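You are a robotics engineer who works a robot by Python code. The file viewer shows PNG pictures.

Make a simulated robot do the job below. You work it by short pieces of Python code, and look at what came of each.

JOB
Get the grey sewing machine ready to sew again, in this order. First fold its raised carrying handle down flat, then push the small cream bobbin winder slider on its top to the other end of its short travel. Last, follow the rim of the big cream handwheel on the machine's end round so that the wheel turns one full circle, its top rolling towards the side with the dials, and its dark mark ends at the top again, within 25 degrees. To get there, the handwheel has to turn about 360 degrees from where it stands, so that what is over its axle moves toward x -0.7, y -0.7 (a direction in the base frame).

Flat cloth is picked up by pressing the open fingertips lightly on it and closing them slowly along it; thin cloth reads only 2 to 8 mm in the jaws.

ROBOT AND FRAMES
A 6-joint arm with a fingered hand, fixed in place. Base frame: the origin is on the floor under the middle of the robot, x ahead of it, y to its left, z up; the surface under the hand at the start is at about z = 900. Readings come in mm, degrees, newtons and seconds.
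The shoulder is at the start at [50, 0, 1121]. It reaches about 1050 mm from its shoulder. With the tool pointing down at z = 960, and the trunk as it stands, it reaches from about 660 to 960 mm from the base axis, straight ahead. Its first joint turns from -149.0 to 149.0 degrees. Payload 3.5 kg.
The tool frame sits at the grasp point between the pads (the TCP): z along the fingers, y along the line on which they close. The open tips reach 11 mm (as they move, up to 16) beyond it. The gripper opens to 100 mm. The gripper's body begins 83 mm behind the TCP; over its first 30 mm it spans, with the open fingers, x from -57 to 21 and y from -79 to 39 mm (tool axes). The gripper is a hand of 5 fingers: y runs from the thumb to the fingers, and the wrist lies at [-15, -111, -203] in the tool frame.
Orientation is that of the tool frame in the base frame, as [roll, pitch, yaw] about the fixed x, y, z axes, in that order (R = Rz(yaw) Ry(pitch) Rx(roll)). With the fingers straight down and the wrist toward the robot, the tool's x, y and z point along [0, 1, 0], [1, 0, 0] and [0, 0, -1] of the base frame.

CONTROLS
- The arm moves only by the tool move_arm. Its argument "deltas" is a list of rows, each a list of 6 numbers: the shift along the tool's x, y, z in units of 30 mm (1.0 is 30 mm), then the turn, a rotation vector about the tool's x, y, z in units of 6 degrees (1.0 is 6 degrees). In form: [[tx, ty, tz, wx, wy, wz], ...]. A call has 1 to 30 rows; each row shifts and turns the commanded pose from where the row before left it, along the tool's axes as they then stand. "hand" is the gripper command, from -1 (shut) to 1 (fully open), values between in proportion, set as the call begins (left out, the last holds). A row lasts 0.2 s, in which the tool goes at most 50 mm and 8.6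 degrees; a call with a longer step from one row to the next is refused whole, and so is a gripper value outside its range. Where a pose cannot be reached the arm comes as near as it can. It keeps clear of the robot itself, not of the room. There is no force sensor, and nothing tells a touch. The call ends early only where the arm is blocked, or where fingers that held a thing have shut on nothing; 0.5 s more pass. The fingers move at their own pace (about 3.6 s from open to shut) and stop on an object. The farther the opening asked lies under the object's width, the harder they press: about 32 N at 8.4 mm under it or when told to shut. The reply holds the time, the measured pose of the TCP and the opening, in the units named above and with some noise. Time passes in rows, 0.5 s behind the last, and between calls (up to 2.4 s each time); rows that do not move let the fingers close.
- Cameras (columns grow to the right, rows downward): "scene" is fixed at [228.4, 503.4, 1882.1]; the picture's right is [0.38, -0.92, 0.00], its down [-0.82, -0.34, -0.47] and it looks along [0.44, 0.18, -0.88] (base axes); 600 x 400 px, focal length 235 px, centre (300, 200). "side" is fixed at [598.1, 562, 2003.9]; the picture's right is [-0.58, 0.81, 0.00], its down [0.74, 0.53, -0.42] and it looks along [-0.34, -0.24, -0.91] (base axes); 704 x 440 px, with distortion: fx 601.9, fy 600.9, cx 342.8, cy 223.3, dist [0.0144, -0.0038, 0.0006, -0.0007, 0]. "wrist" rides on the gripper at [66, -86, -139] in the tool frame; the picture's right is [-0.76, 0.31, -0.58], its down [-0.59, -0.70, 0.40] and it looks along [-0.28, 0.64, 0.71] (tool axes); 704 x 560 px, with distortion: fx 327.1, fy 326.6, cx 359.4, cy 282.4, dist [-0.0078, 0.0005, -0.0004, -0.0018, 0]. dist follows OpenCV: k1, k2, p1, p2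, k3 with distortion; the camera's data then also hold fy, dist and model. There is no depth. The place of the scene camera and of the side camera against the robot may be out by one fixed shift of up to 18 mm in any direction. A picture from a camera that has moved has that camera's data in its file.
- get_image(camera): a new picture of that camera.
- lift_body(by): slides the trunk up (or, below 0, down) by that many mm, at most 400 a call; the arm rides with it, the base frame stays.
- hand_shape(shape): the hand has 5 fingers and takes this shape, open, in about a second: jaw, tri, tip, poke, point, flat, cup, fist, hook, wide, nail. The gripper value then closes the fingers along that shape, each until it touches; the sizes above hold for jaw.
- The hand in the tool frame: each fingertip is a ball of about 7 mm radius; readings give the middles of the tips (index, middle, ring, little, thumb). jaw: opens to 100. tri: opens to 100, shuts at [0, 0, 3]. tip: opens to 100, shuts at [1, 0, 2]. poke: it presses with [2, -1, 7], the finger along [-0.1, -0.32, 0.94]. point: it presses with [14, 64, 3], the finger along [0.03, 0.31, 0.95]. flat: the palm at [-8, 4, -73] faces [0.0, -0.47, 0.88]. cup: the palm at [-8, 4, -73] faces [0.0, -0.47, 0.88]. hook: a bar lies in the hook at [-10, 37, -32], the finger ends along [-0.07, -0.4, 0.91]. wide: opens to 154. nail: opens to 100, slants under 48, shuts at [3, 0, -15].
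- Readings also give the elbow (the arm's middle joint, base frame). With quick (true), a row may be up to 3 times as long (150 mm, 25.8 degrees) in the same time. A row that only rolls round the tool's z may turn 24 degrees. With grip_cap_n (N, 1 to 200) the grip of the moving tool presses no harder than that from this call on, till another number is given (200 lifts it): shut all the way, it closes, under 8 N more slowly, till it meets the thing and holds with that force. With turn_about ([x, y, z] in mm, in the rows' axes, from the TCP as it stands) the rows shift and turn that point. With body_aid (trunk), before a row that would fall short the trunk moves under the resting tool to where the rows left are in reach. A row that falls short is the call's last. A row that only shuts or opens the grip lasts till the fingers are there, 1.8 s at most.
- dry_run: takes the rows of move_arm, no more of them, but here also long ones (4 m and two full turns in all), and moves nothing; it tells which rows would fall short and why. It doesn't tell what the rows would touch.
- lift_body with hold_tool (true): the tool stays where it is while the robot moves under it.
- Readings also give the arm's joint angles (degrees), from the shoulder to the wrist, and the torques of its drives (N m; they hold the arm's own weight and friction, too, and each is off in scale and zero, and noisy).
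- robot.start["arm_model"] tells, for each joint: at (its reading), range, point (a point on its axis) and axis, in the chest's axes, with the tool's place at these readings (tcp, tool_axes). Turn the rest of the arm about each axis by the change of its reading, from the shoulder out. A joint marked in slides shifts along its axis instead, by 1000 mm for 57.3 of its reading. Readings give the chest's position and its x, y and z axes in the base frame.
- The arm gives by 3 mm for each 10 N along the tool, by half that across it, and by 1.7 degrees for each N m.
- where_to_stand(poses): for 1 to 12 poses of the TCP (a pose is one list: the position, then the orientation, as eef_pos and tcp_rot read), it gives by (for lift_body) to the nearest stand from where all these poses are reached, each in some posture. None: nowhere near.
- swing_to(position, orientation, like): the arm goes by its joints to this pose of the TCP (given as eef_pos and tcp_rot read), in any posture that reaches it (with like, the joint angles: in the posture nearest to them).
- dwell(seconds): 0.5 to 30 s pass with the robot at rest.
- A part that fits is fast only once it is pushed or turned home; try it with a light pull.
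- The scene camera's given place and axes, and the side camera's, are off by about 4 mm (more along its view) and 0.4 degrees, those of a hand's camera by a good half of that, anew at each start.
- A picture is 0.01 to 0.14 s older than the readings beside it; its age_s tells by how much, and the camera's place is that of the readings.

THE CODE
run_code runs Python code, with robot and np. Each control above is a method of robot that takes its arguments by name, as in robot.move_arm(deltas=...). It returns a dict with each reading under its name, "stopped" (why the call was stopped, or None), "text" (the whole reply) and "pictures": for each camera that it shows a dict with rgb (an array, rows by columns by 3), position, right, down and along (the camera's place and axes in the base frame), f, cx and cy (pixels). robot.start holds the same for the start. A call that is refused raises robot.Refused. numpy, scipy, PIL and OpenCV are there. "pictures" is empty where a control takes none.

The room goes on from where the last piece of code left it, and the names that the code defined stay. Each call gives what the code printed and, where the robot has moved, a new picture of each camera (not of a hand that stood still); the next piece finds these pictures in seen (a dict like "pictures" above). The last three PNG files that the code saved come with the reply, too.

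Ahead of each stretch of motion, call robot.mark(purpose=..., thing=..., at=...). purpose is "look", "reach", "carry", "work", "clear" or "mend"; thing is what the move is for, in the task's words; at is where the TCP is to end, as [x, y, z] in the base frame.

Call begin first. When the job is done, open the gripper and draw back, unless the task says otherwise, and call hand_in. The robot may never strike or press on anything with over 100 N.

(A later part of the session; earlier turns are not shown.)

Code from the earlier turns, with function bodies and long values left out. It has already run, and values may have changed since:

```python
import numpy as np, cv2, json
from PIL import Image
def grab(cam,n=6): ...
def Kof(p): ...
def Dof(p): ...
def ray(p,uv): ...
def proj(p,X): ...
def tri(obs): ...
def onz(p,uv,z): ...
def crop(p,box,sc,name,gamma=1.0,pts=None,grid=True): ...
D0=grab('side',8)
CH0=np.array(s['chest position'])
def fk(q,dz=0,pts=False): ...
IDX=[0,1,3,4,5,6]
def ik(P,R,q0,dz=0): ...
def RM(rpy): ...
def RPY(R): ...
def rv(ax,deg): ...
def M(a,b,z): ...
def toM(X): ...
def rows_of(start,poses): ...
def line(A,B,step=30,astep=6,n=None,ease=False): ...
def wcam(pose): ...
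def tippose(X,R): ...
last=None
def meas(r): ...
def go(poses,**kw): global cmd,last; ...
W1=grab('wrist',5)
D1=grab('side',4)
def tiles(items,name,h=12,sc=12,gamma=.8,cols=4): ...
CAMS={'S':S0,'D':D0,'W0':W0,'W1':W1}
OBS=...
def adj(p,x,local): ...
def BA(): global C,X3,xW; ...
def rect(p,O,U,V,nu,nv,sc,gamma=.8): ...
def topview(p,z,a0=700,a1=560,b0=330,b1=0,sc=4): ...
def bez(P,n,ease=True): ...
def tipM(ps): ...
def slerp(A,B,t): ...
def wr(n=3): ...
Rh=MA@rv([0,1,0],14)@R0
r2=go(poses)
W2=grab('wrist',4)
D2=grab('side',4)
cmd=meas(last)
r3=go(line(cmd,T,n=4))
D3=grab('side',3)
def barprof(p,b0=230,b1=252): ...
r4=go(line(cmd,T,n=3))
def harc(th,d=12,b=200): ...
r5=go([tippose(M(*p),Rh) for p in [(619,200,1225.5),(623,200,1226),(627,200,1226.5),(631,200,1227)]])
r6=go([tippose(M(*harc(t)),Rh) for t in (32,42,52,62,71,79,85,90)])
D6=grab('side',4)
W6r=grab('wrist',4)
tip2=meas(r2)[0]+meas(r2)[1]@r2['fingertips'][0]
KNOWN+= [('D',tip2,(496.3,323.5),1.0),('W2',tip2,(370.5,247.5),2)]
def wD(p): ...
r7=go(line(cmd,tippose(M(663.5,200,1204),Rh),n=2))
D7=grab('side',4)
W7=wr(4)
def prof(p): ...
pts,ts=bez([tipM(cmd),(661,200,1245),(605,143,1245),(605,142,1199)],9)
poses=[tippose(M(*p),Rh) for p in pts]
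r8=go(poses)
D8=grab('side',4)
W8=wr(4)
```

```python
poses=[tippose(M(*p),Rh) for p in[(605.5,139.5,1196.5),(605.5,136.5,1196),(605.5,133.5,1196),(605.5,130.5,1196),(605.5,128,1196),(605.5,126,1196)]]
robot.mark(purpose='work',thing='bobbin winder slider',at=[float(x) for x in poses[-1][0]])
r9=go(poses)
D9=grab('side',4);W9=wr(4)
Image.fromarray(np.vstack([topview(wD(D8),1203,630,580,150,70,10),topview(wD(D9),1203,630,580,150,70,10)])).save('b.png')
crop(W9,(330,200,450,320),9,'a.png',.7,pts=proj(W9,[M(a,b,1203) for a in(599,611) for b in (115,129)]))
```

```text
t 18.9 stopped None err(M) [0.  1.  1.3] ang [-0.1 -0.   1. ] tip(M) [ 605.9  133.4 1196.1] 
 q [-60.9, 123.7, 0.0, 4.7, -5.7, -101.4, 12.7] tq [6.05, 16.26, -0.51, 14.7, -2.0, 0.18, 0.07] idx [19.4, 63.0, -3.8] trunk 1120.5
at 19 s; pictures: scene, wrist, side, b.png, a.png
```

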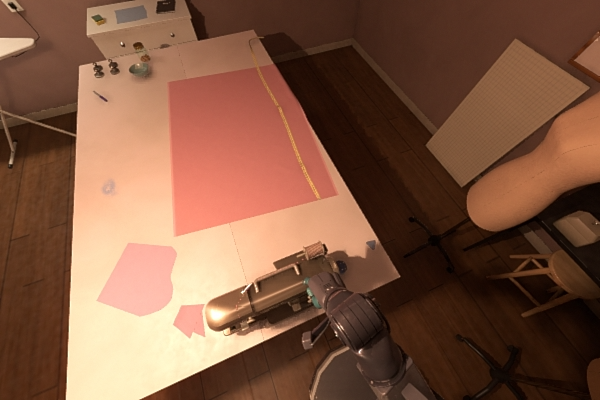

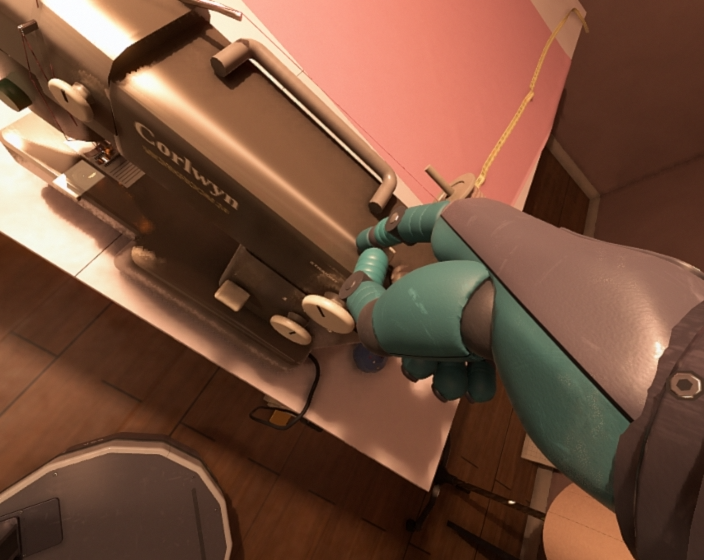

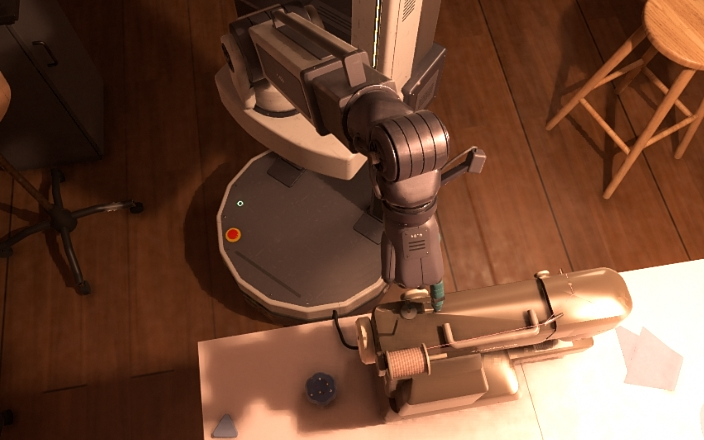

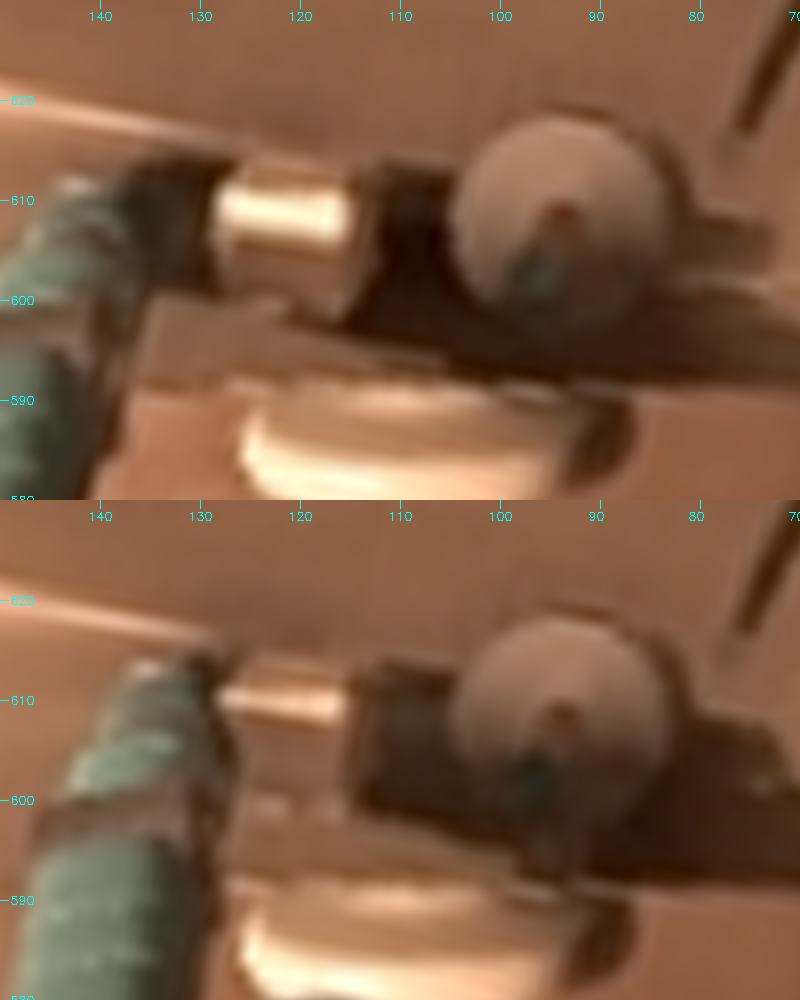

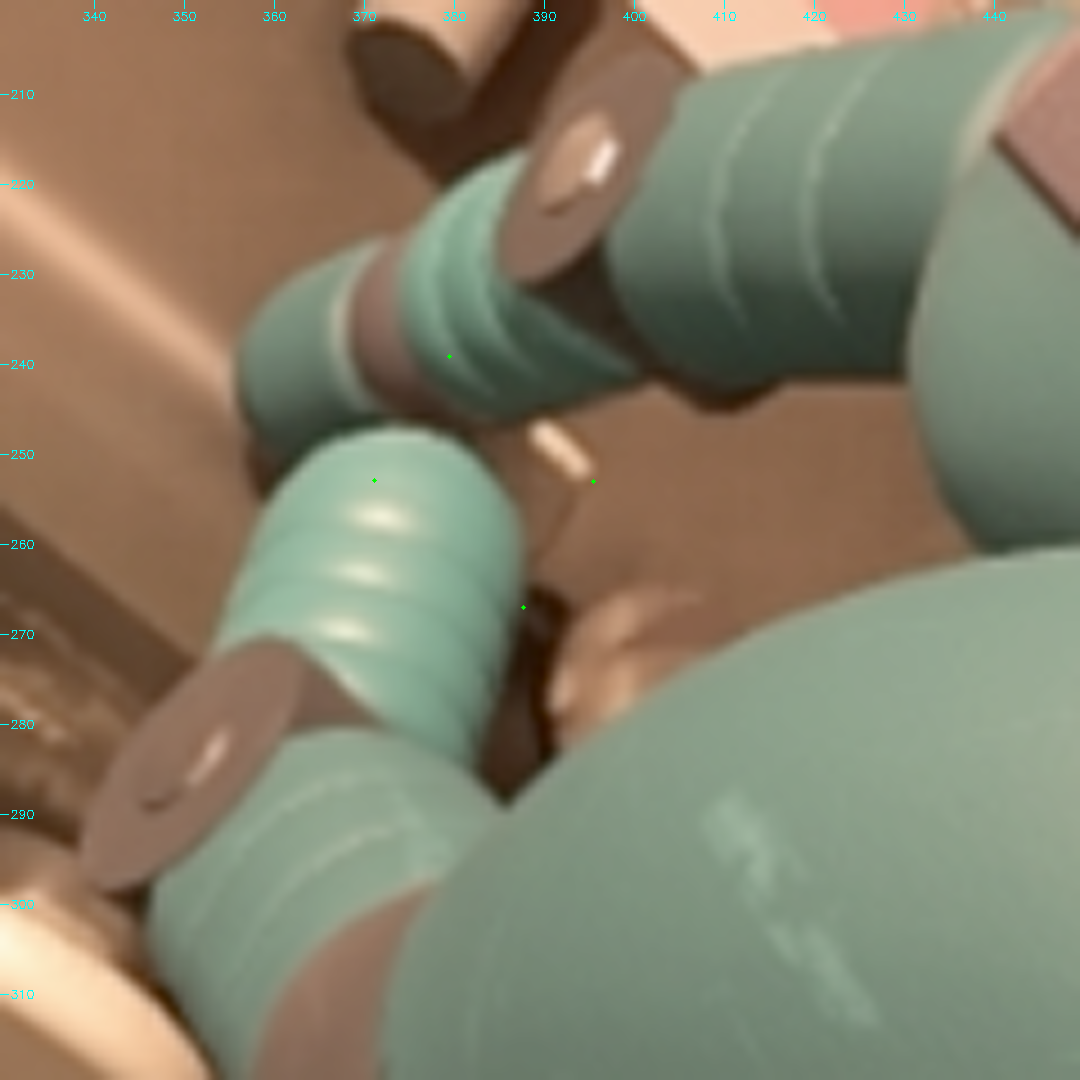

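```python
poses=[tippose(M(*p),Rh) for p in[(605.5,136,1198),(606,137,1208),(606,131,1216),(606.5,120,1219),(607,111,1217),(607,108.5,1210),(607,108.5,1203),(607,108.5,1198.5)]]
robot.mark(purpose='mend',thing='bobbin winder slider',at=[float(x) for x in poses[-1][0]])
r10=go(poses)
D10=grab('side',4);W10=wr(4)
Image.fromarray(np.vstack([topview(wD(D8),1203,630,580,150,70,10),topview(wD(D10),1203,630,580,150,70,10)])).save('b.png')
crop(W10,(310,190,430,310),9,'a.png',.7,pts=proj(W10,[M(a,b,1203) for a in(599,611) for b in (115,129)]))
```

```text
t 20.9 stopped None err(M) [-0.7 -1.1  0.5] ang [-0.1 -0.2  0.2] tip(M) [ 606.   107.4 1197.4] 
 q [-58.9, 124.1, 0.0, 4.6, -5.5, -101.6, 11.5] tq [0.79, 14.56, -1.02, 16.26, -0.11, 0.66, -0.15] idx [13.9, 62.1, -3.0] trunk 1120.0
at 21 s; pictures: scene, wrist, side, b.png, a.png
```

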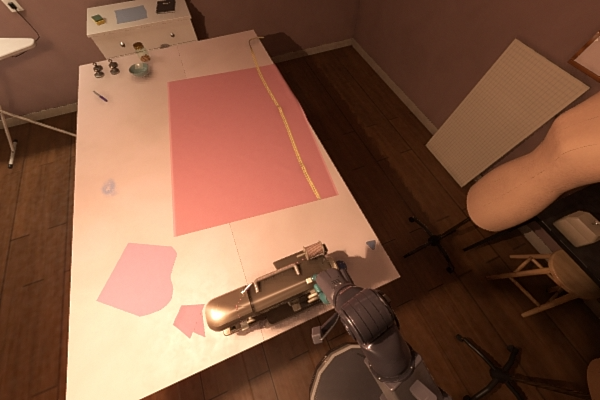

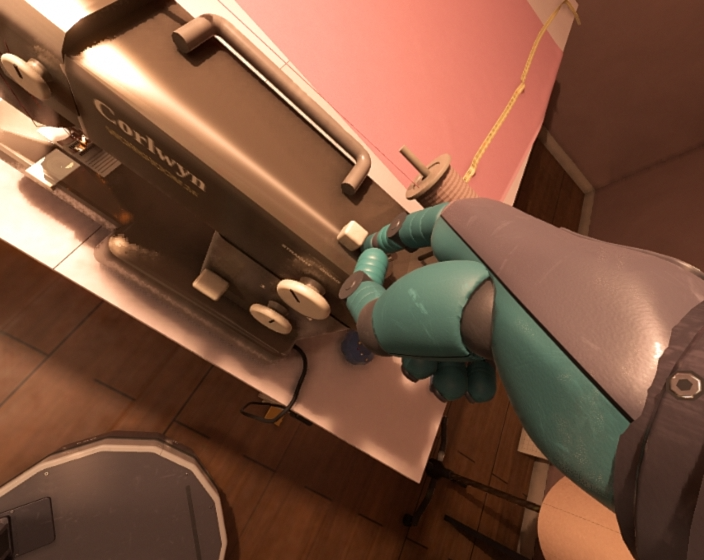

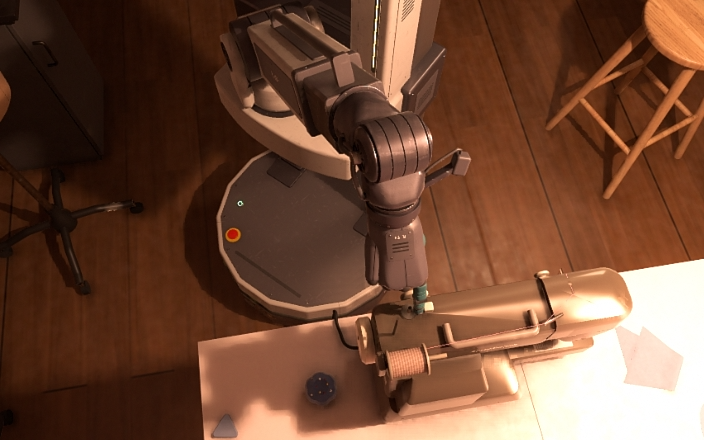

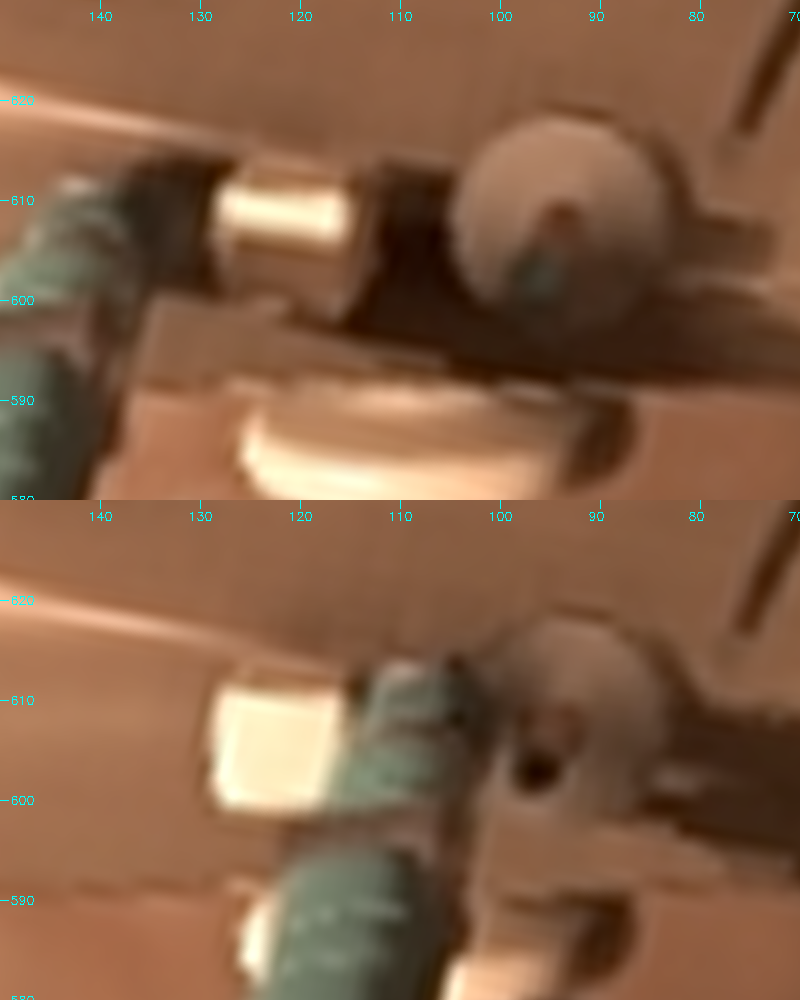

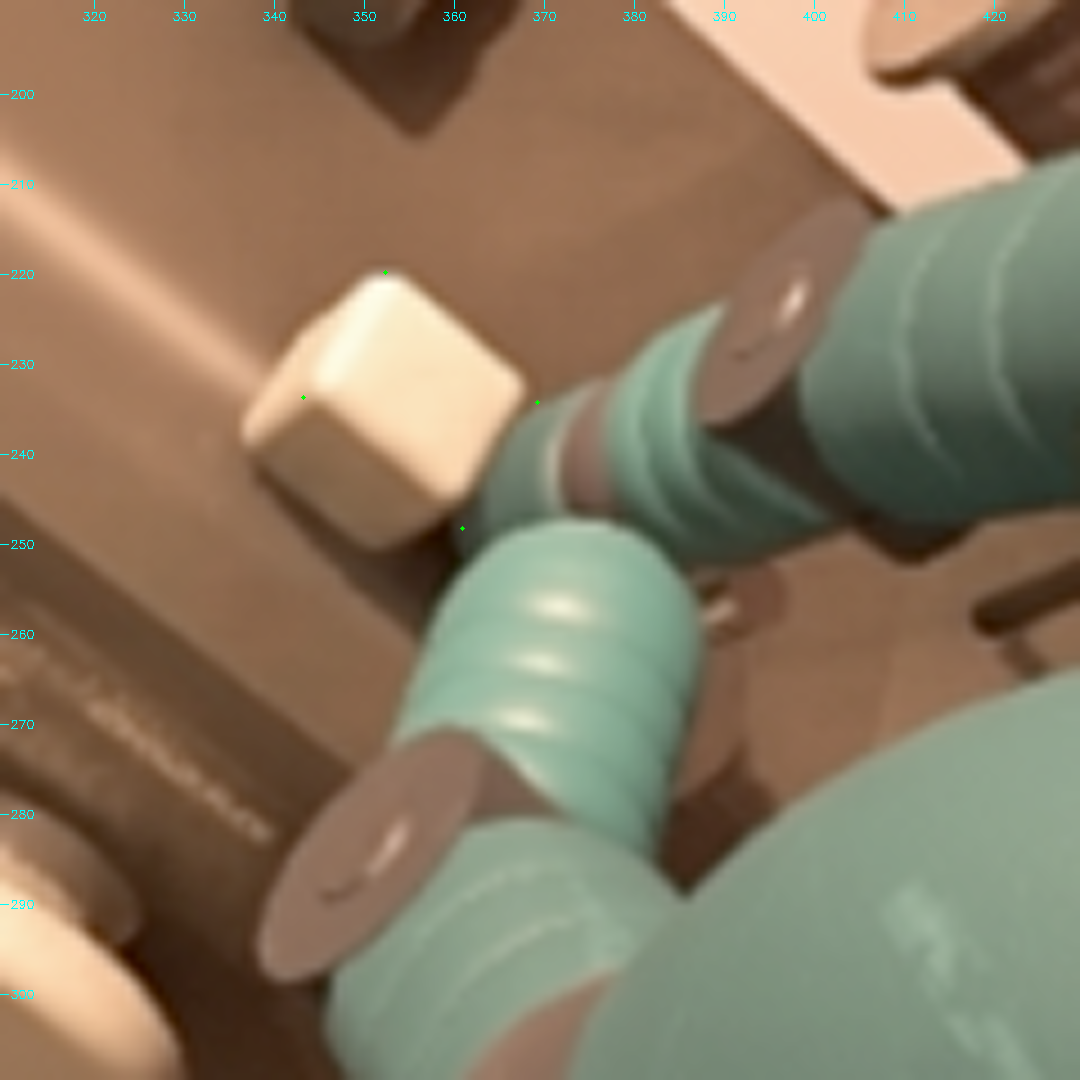

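```python
poses=line(cmd,tippose(M(606,124,1197.5),Rh),n=5)
robot.mark(purpose='work',thing='bobbin winder slider',at=[float(x) for x in poses[-1][0]])
r11=go(poses)
D11=grab('side',4);W11=wr(4)
Image.fromarray(np.vstack([topview(wD(D10),1203,630,580,160,70,10),topview(wD(D11),1203,630,580,160,70,10)])).save('b.png')
Image.fromarray(np.vstack([topview(W10,1203,630,580,160,70,10),topview(W11,1203,630,580,160,70,10)])).save('a.png')
```

```text
t 22.4 stopped None err(M) [-0.3 -5.4  1.7] ang [-0.1 -0.5 -1.3] tip(M) [ 605.4  110.2 1199.5] 
 q [-60.8, 123.9, 0.0, 4.7, -7.1, -101.6, 14.1] tq [-6.59, 13.37, -1.32, 18.78, 2.62, 1.38, -0.34] idx [7.1, 61.5, -4.5] trunk 1121.2
at 22 s; pictures: scene, wrist, side, b.png, a.png
```

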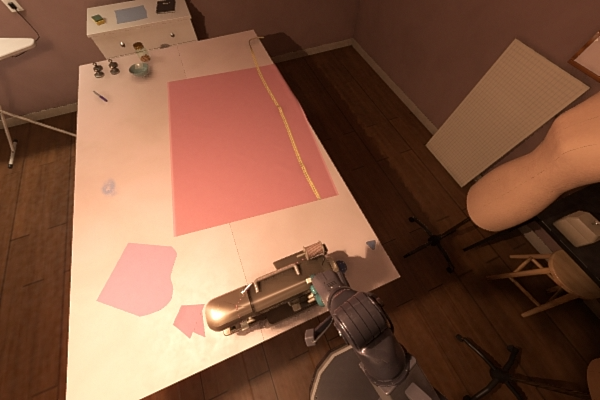

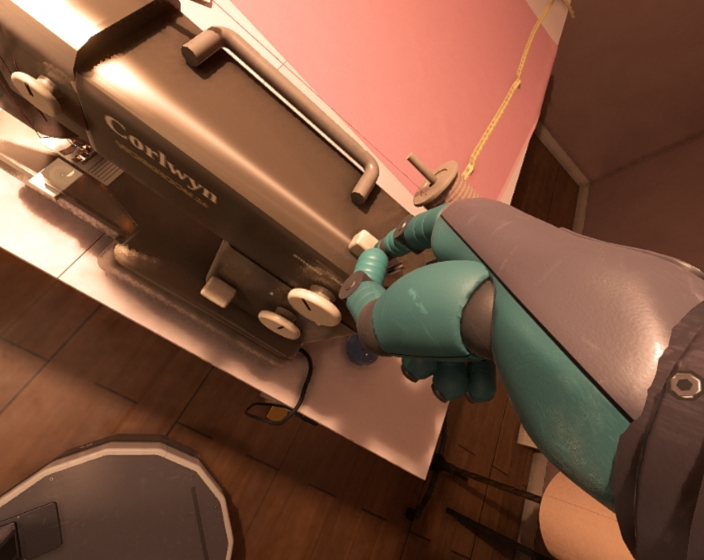

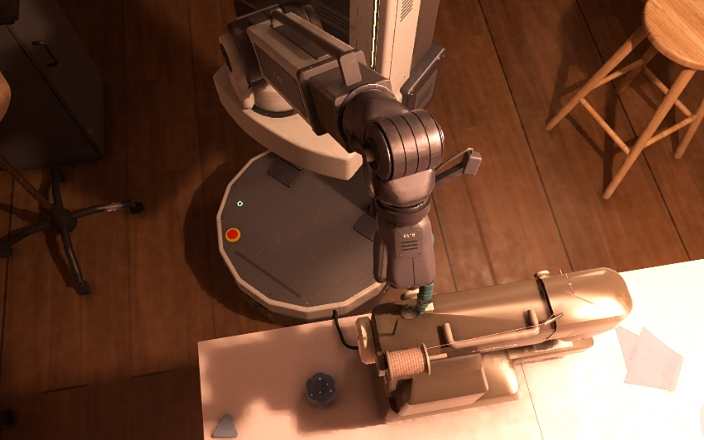

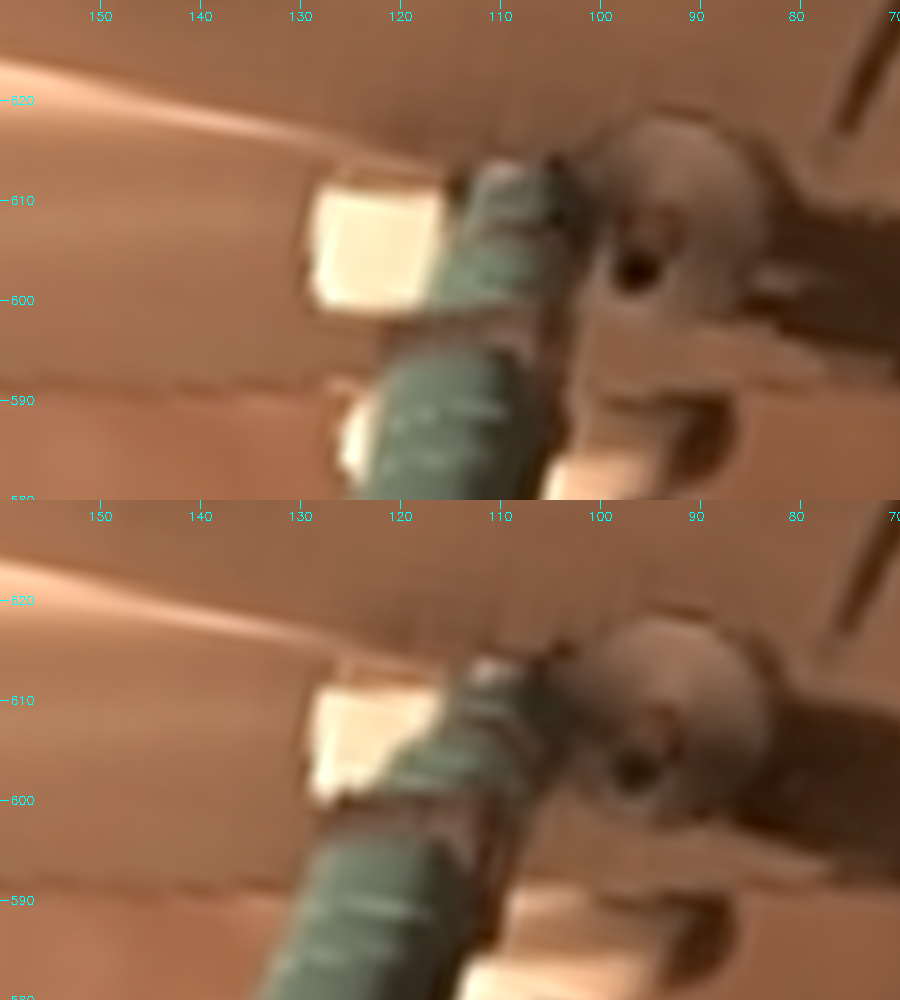

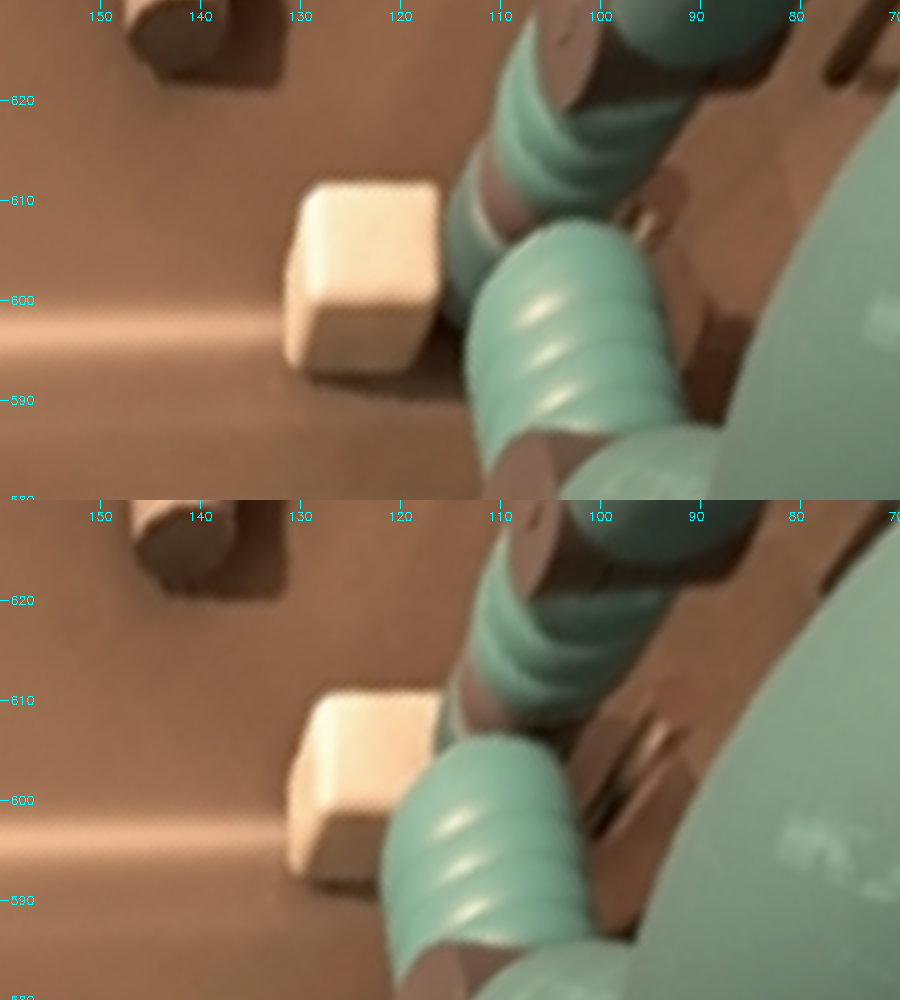

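```python
def tv(p,z=1190,g=.5):
    im=rect(p,M(628,142,z),M(0,-1,0),M(-1,0,0),52,44,8,g);return im
L=[C['W1'],C['W6'],W7,W8,W9,W10]
Image.fromarray(np.vstack([np.hstack([tv(p) for p in L[:3]]),np.hstack([tv(p) for p in L[3:]])])).save('a.png')
L=[wD(p) for p in(D0,D2,D3,D6,D8,D9)]
Image.fromarray(np.vstack([np.hstack([tv(p) for p in L[:3]]),np.hstack([tv(p) for p in L[3:]])])).save('b.png')
for n,p in(('0',D0),('1',D1),('3',D3),('8',D8),('9',D9),('10',D10),('11',D11)):
    print(n,rect(wD(p),M(607.5,133,1203),M(0,-1,0),M(1,0,0),24,3,1,1).astype(float).mean((0,2)).round().astype(int).tolist())
crop(W1,(222,298,292,353),18,'c.png',.6)
```

```text
0 [105, 105, 102, 87, 129, 213, 238, 241, 238, 237, 237, 236, 234, 232, 232, 234, 233, 196, 115, 60, 55, 48, 44, 46]
1 [105, 105, 102, 88, 130, 213, 239, 241, 238, 238, 241, 227, 171, 128, 119, 121, 114, 106, 99, 95, 92, 87, 82, 78]
3 [81, 87, 88, 77, 122, 202, 215, 208, 201, 198, 194, 183, 171, 161, 156, 152, 143, 117, 78, 54, 51, 42, 37, 39]
8 [28, 31, 30, 21, 57, 135, 184, 204, 209, 213, 216, 217, 218, 218, 221, 227, 229, 185, 107, 56, 47, 29, 16, 18]
9 [66, 61, 56, 46, 37, 57, 90, 102, 98, 102, 109, 119, 129, 132, 142, 155, 160, 124, 75, 51, 46, 40, 36, 37]
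10 [107, 106, 103, 88, 128, 210, 233, 234, 230, 231, 229, 226, 222, 219, 217, 220, 217, 154, 93, 82, 101, 102, 85, 79]
11 [106, 105, 102, 87, 128, 211, 232, 228, 220, 218, 214, 212, 213, 216, 223, 215, 180, 127, 86, 75, 71, 67, 61, 56]
at 22 s; pictures: a.png, b.png, c.png
```

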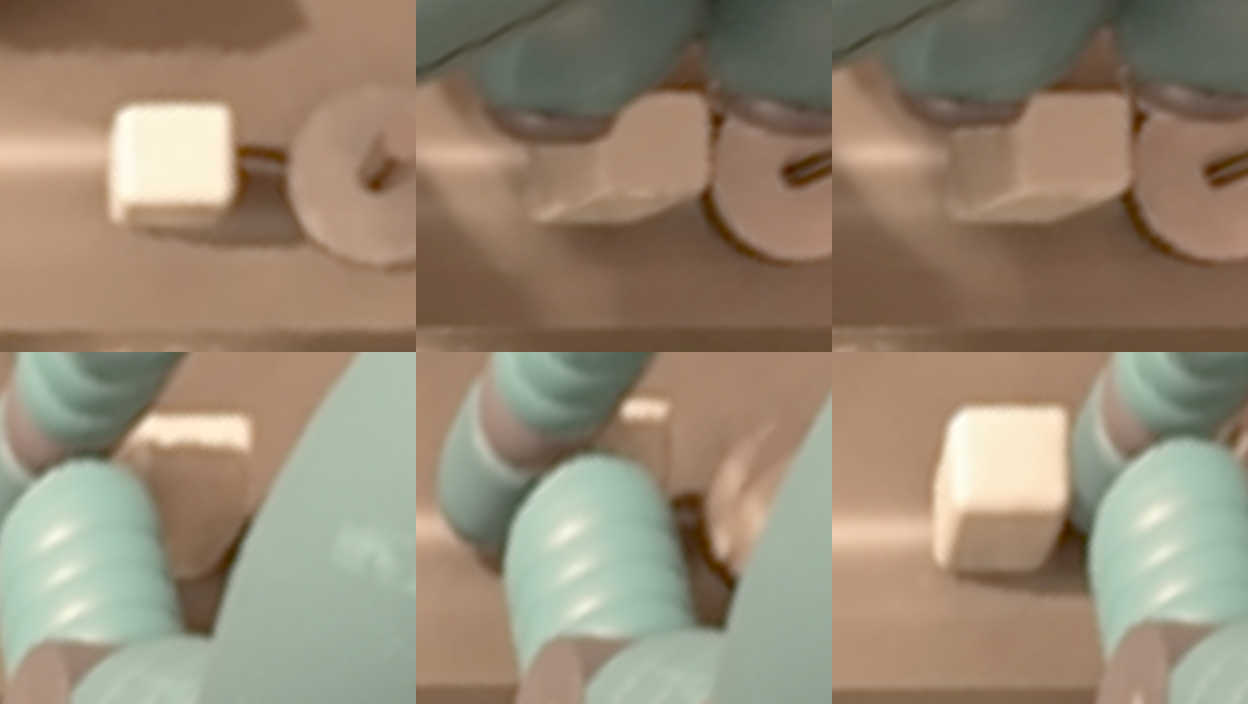

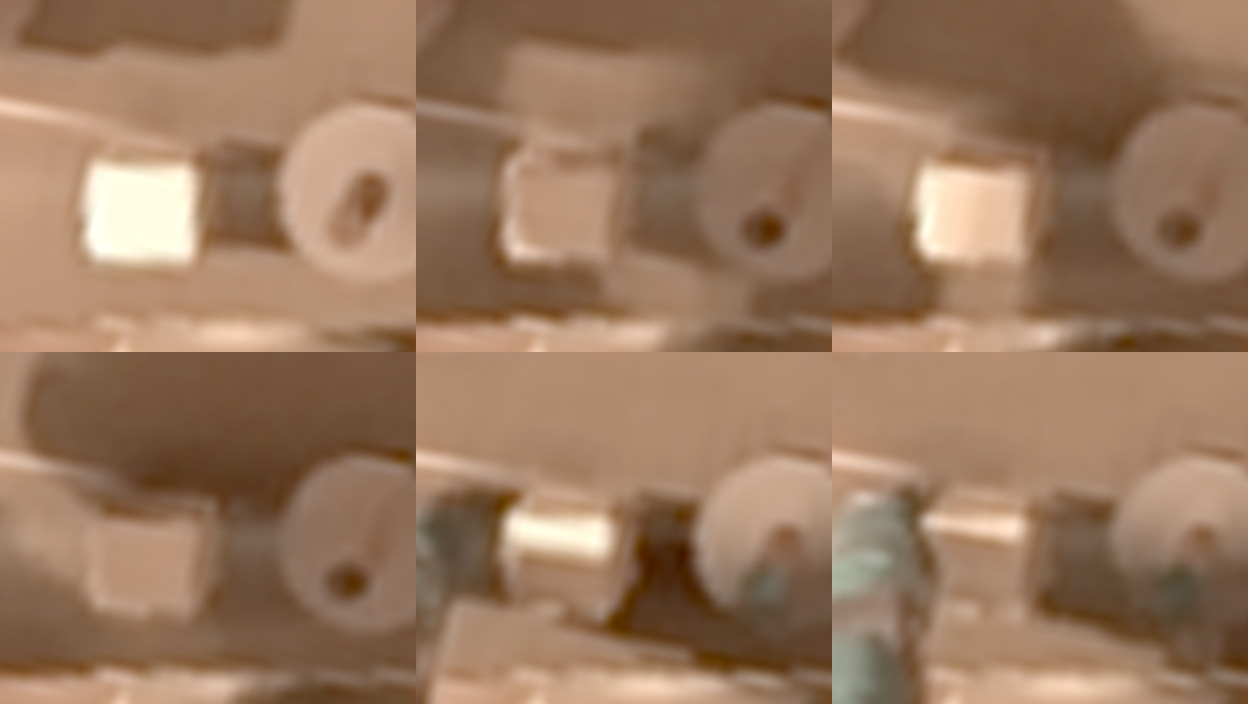

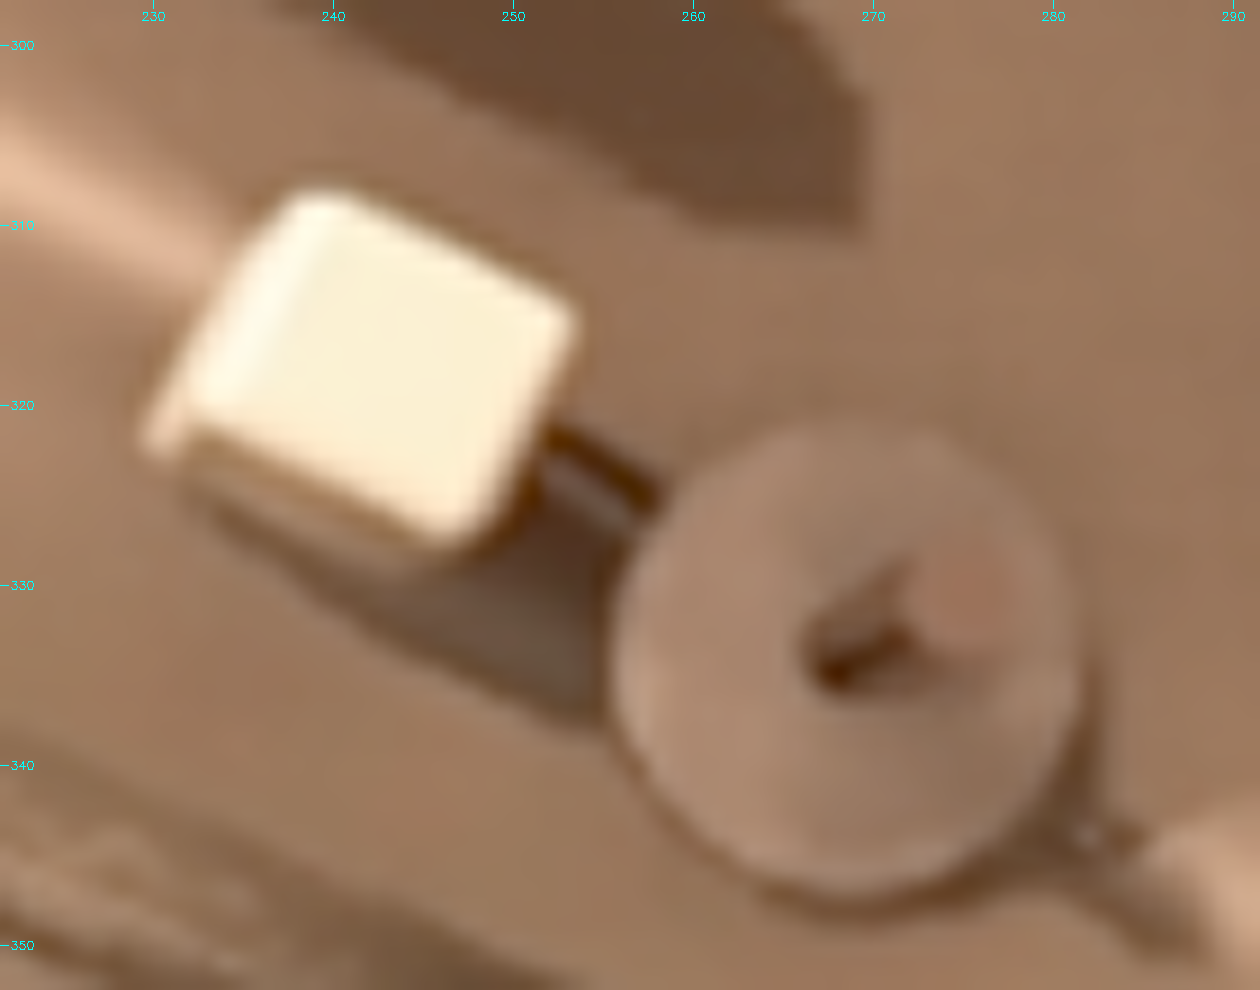

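```python
poses=[tippose(M(*p),Rh) for p in[(606,114,1198.5),(604,108,1200),(596,108,1200),(590,113,1199),(589,120,1197.5),(591,123,1197.5)]]
robot.mark(purpose='mend',thing='bobbin winder slider',at=[float(x) for x in poses[-1][0]])
go(poses)
poses=line(cmd,tippose(M(604,123,1197.5),Rh),n=4)
robot.mark(purpose='work',thing='bobbin winder slider',at=[float(x) for x in poses[-1][0]])
r12=go(poses)
D12=grab('side',4);W12=wr(4)
Image.fromarray(np.vstack([topview(wD(D10),1203,635,585,160,70,10),topview(wD(D12),1203,635,585,160,70,10)])).save('b.png')
Image.fromarray(np.vstack([topview(W10,1203,635,585,160,70,10),topview(W12,1203,635,585,160,70,10)])).save('a.png')
```

```text
t 24.1 stopped None err(M) [ 0.8 -6.9  2.4] ang [-0.2 -0.6 -2. ] tip(M) [ 596.2  109.7 1199.5] 
 q [-61.3, 124.7, 0.0, 4.0, -7.7, -102.4, 15.0] tq [-7.1, 13.45, -1.24, 17.69, 3.39, 1.0, -0.6] idx [10.0, 66.0, -5.0] trunk 1121.1
t 25.4 stopped None err(M) [ 0.5 -9.3  2.8] ang [ 0.1 -0.8 -2.1] tip(M) [ 594.8  109.7 1198.5] 
 q [-60.6, 124.1, 0.0, 4.6, -7.7, -101.5, 14.6] tq [-9.79, 11.05, -1.52, 19.61, 4.45, 1.47, -0.37] idx [12.1, 52.6, 0.0] trunk 1120.9
at 25 s; pictures: scene, wrist, side, b.png, a.png
```

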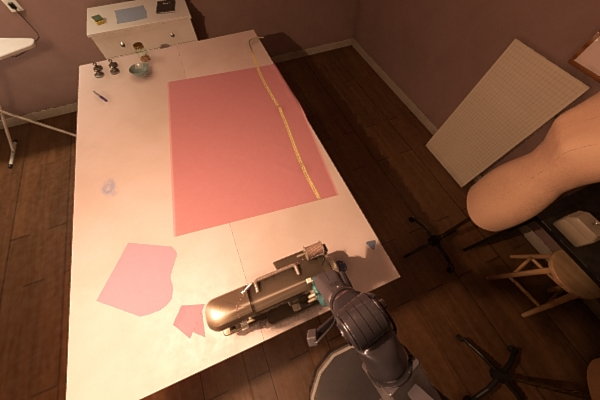

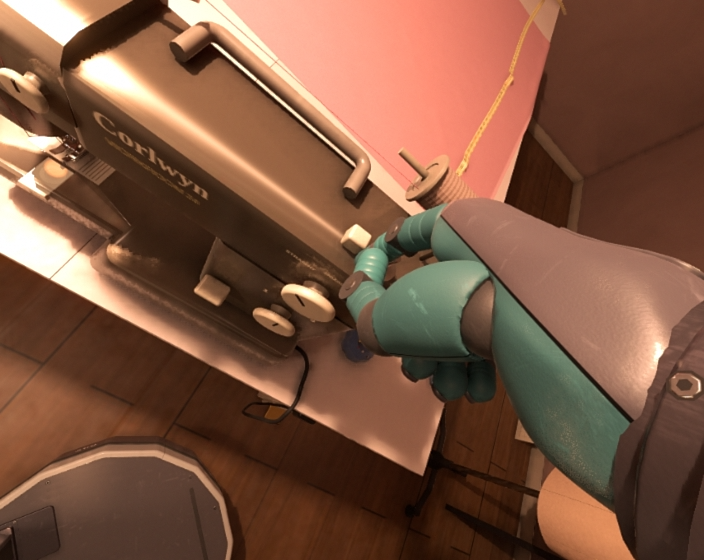

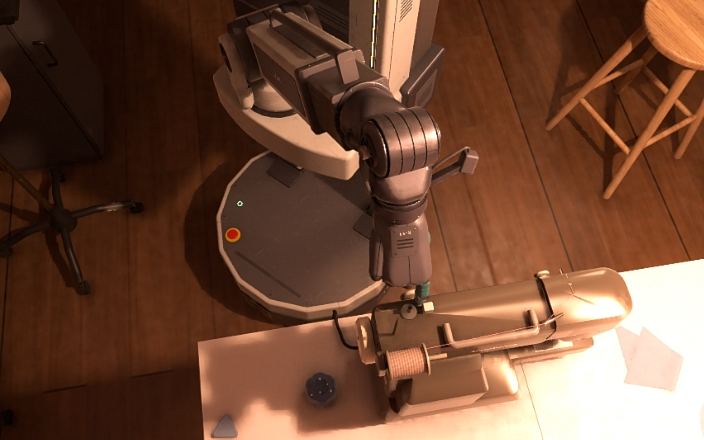

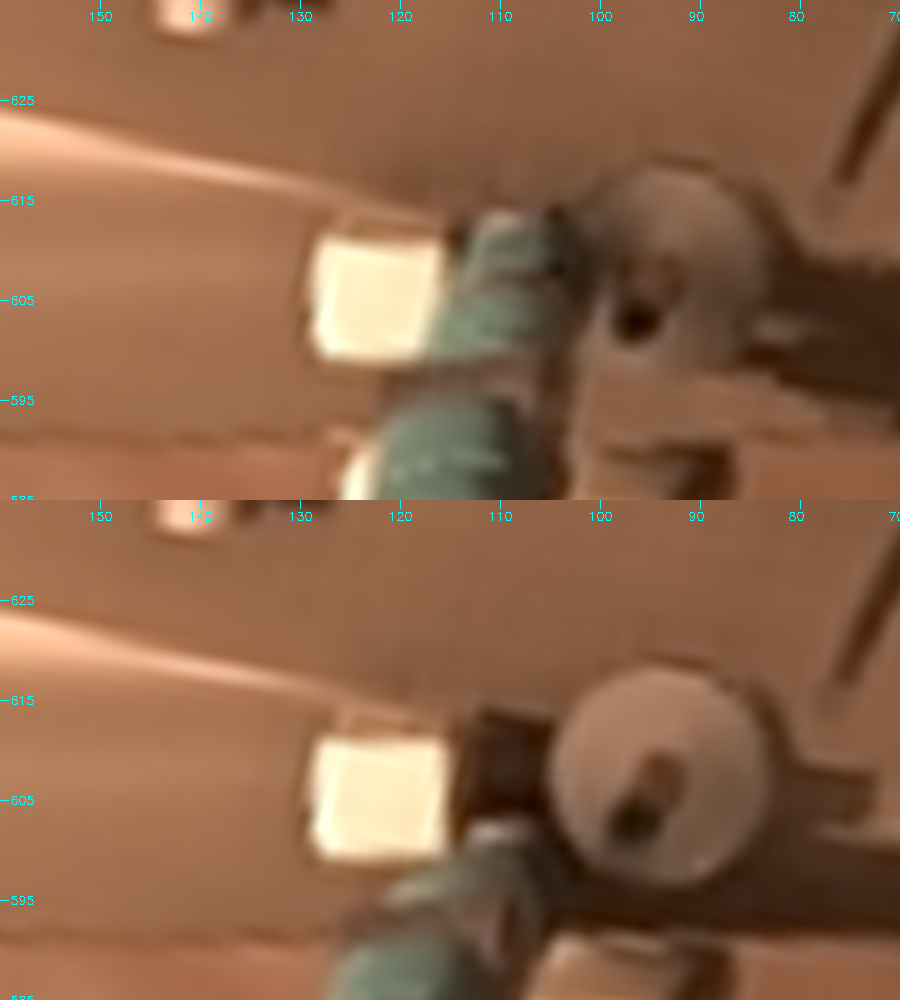

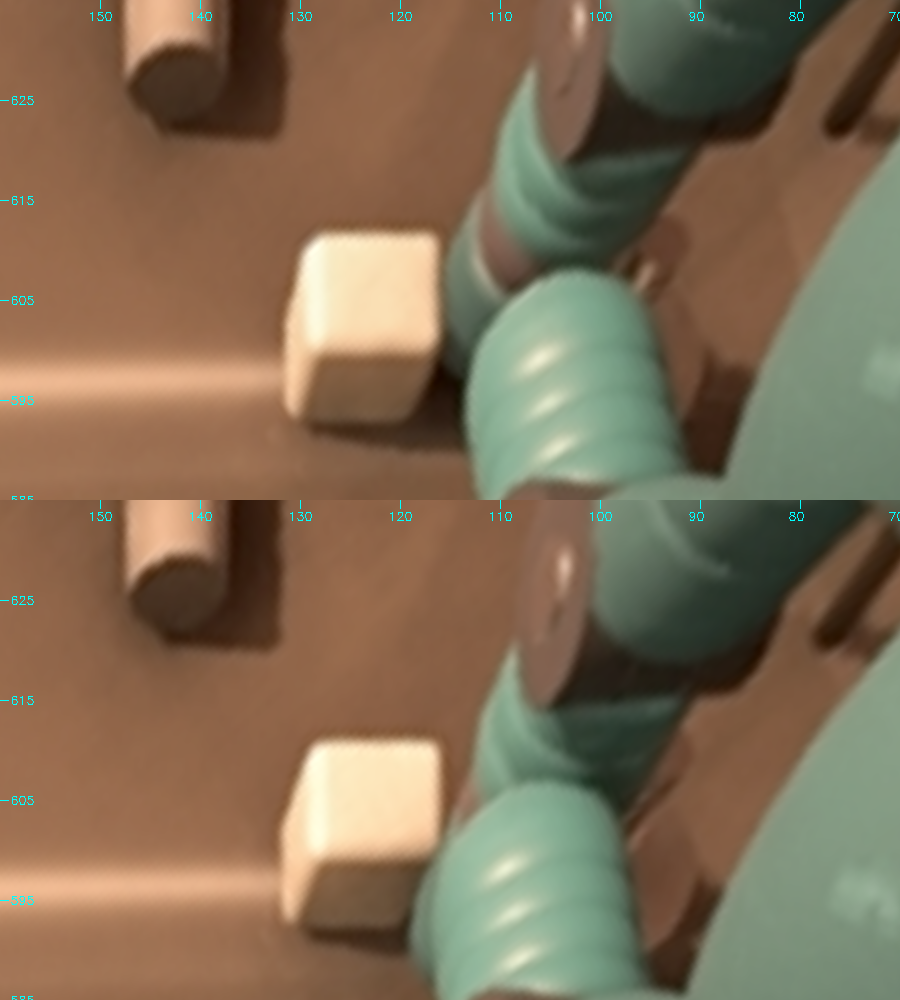

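```python
def force(r,r0):
    q=np.array(r['joint angles']);dz=r['chest position'][2]-CH0[2];t=np.array(r['fingertips'][0])
    def f(q): P,R=fk(q,dz);return P+R@t
    J=np.stack([(f(q+np.eye(7)[i]*.01)-f(q))/np.radians(.01)/1000 for i in IDX],0)
    base=r0 if isinstance(r0,np.ndarray) else np.array(r0['joint torques'])
    d=(np.array(r['joint torques'])-base)[IDX];w=1/np.array([.6,1,1,.12,.12,.1])
    F=np.linalg.lstsq(J*w[:,None],d*w,rcond=None)[0];return toM(F),(d-J@F).round(2)
base=(np.array(r8['joint torques'])+np.array(r10['joint torques']))/2
for n,r in(('9',r9),('11',r11),('12',r12)):print(n,*force(r,base))
base2=(np.array(r2['joint torques'])+np.array(r5['joint torques']))/2
for n,r in(('3',r3),('4',r4),('6',r6),('7',r7)):print(n,*force(r,base2))
print(r12['fingertips'],r10['fingertips'])
for r in (r9,r11,r12):
    m=meas(r);print(toM(m[0]+np.array(r['fingertips'])@m[1].T))
crop(W12,(290,190,430,330),8,'a.png',.7);crop(D12,(370,260,470,340),12,'b.png',.7)
```

```text
9 [-0.9 -8.   1.7] [ 0.7  0.  -0.1  0.1 -0.   0.1]
11 [ 1.2 11.3 -2. ] [-1.2 -0.2 -0.1 -0.1 -0.   0. ]
12 [ 1.7 18.6 -5.5] [-0.6 -0.2  0.8 -0.1 -0.  -0. ]
3 [-3.   0.4 -0.5] [ 0.4  0.1  0.2  0.   0.  -0.1]
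4 [-8.4 -0.6 -1.2] [-0.1 -0.  -0.1 -0.   0.  -0.1]
6 [-1.2 -0.2 -0.2] [-0.   0.1 -0.7 -0.   0.1 -0.1]
7 [-0.7 -0.6 -2.9] [ 0.2  0.1 -0.4  0.   0.  -0.1]
[[12.1, 52.6, 0.0], [-9.9, -19.4, -45.1], [-23.3, -21.9, -50.5], [-34.0, -18.6, -55.3], [18.4, 29.7, -25.2]] [[13.9, 62.1, -3.0], [-9.9, -19.4, -45.1], [-23.3, -21.9, -50.5], [-34.0, -18.6, -55.3], [18.4, 29.7, -25.2]]
[[ 605.9  133.4 1196.1]
 [ 536.6  103.  1256.3]
 [ 535.7   89.6 1262.2]
 [ 540.3   79.  1266. ]
 [ 578.9  132.  1225. ]]
[[ 605.4  110.2 1199.5]
 [ 536.1   95.1 1258.2]
 [ 534.6   81.8 1264.1]
 [ 538.7   71.  1268.1]
 [ 579.7  122.2 1227. ]]
[[ 594.8  109.7 1198.5]
 [ 534.4   90.4 1259.3]
 [ 532.8   77.1 1265.2]
 [ 536.7   66.3 1269.2]
 [ 578.6  116.8 1228.3]]
at 25 s; pictures: a.png, b.png
```

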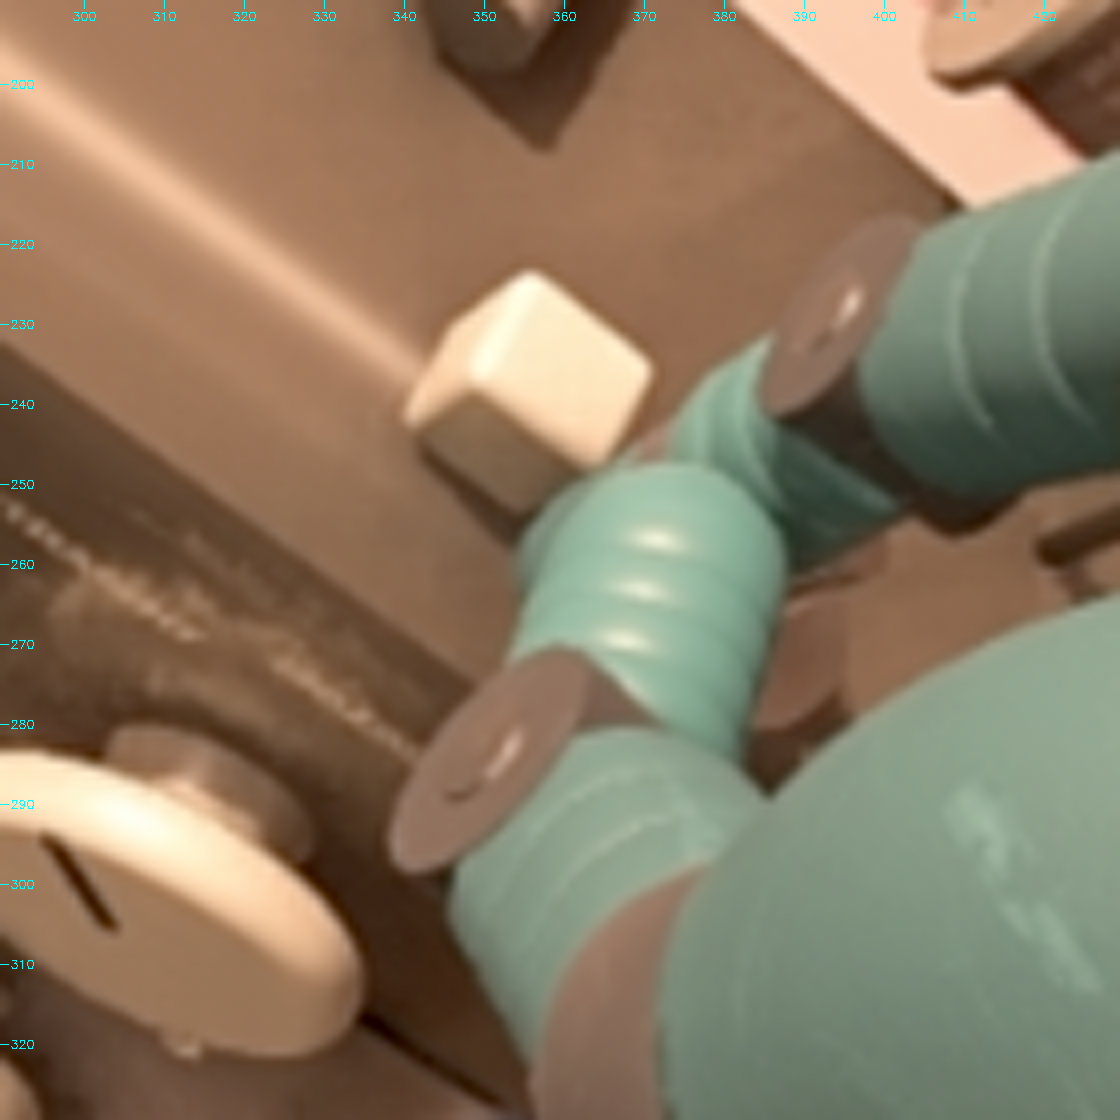

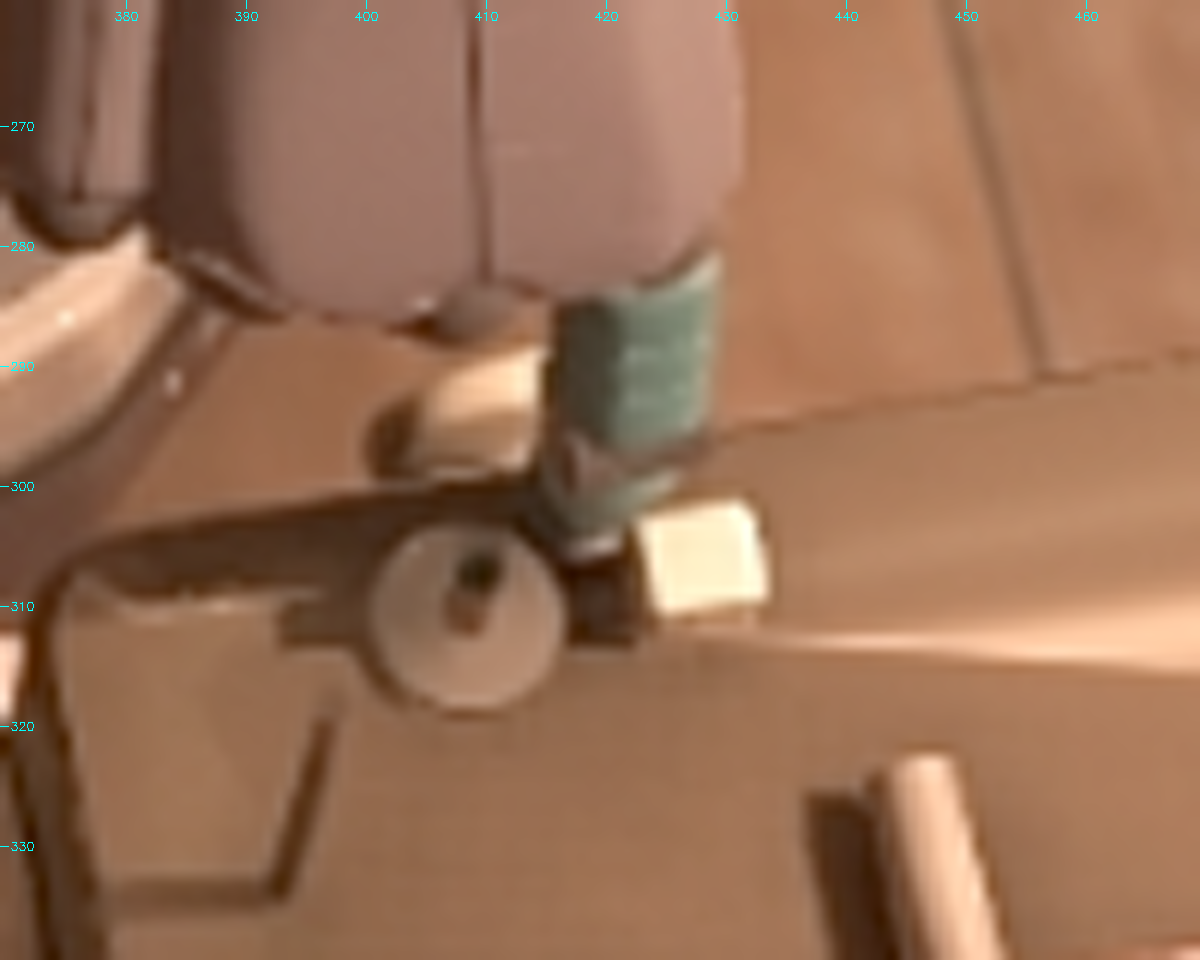

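```python
poses=[tippose(M(*p),Rh) for p in[(598,113,1199),(590,106,1200),(583,108,1200),(581,116,1199),(583,123,1198),(587,124,1197.5),(589,124,1197.5)]]
robot.mark(purpose='mend',thing='bobbin winder slider',at=[float(x) for x in poses[-1][0]])
r13=go(poses);print(force(r13,base))
D13=grab('side',4);W13=wr(4)
crop(W13,(290,190,430,330),8,'a.png',.7);crop(D13,(370,260,470,340),12,'b.png',.7)
```

```text
t 27.2 stopped None err(M) [ 1.  -1.4  0.1] ang [-0.1 -0.1  0.3] tip(M) [ 590.   123.5 1196.8] 
 q [-61.2, 124.7, 0.0, 3.9, -6.4, -102.4, 13.4] tq [0.65, 14.17, -0.99, 16.97, -0.23, 0.77, -0.08] idx [14.7, 62.2, -3.9] trunk 1120.6
(array([ 1.2, -0. , -1.2]), array([-0.5, -0.1,  0.3, -0. , -0. ,  0.1]))
at 27 s; pictures: scene, wrist, side, a.png, b.png
```

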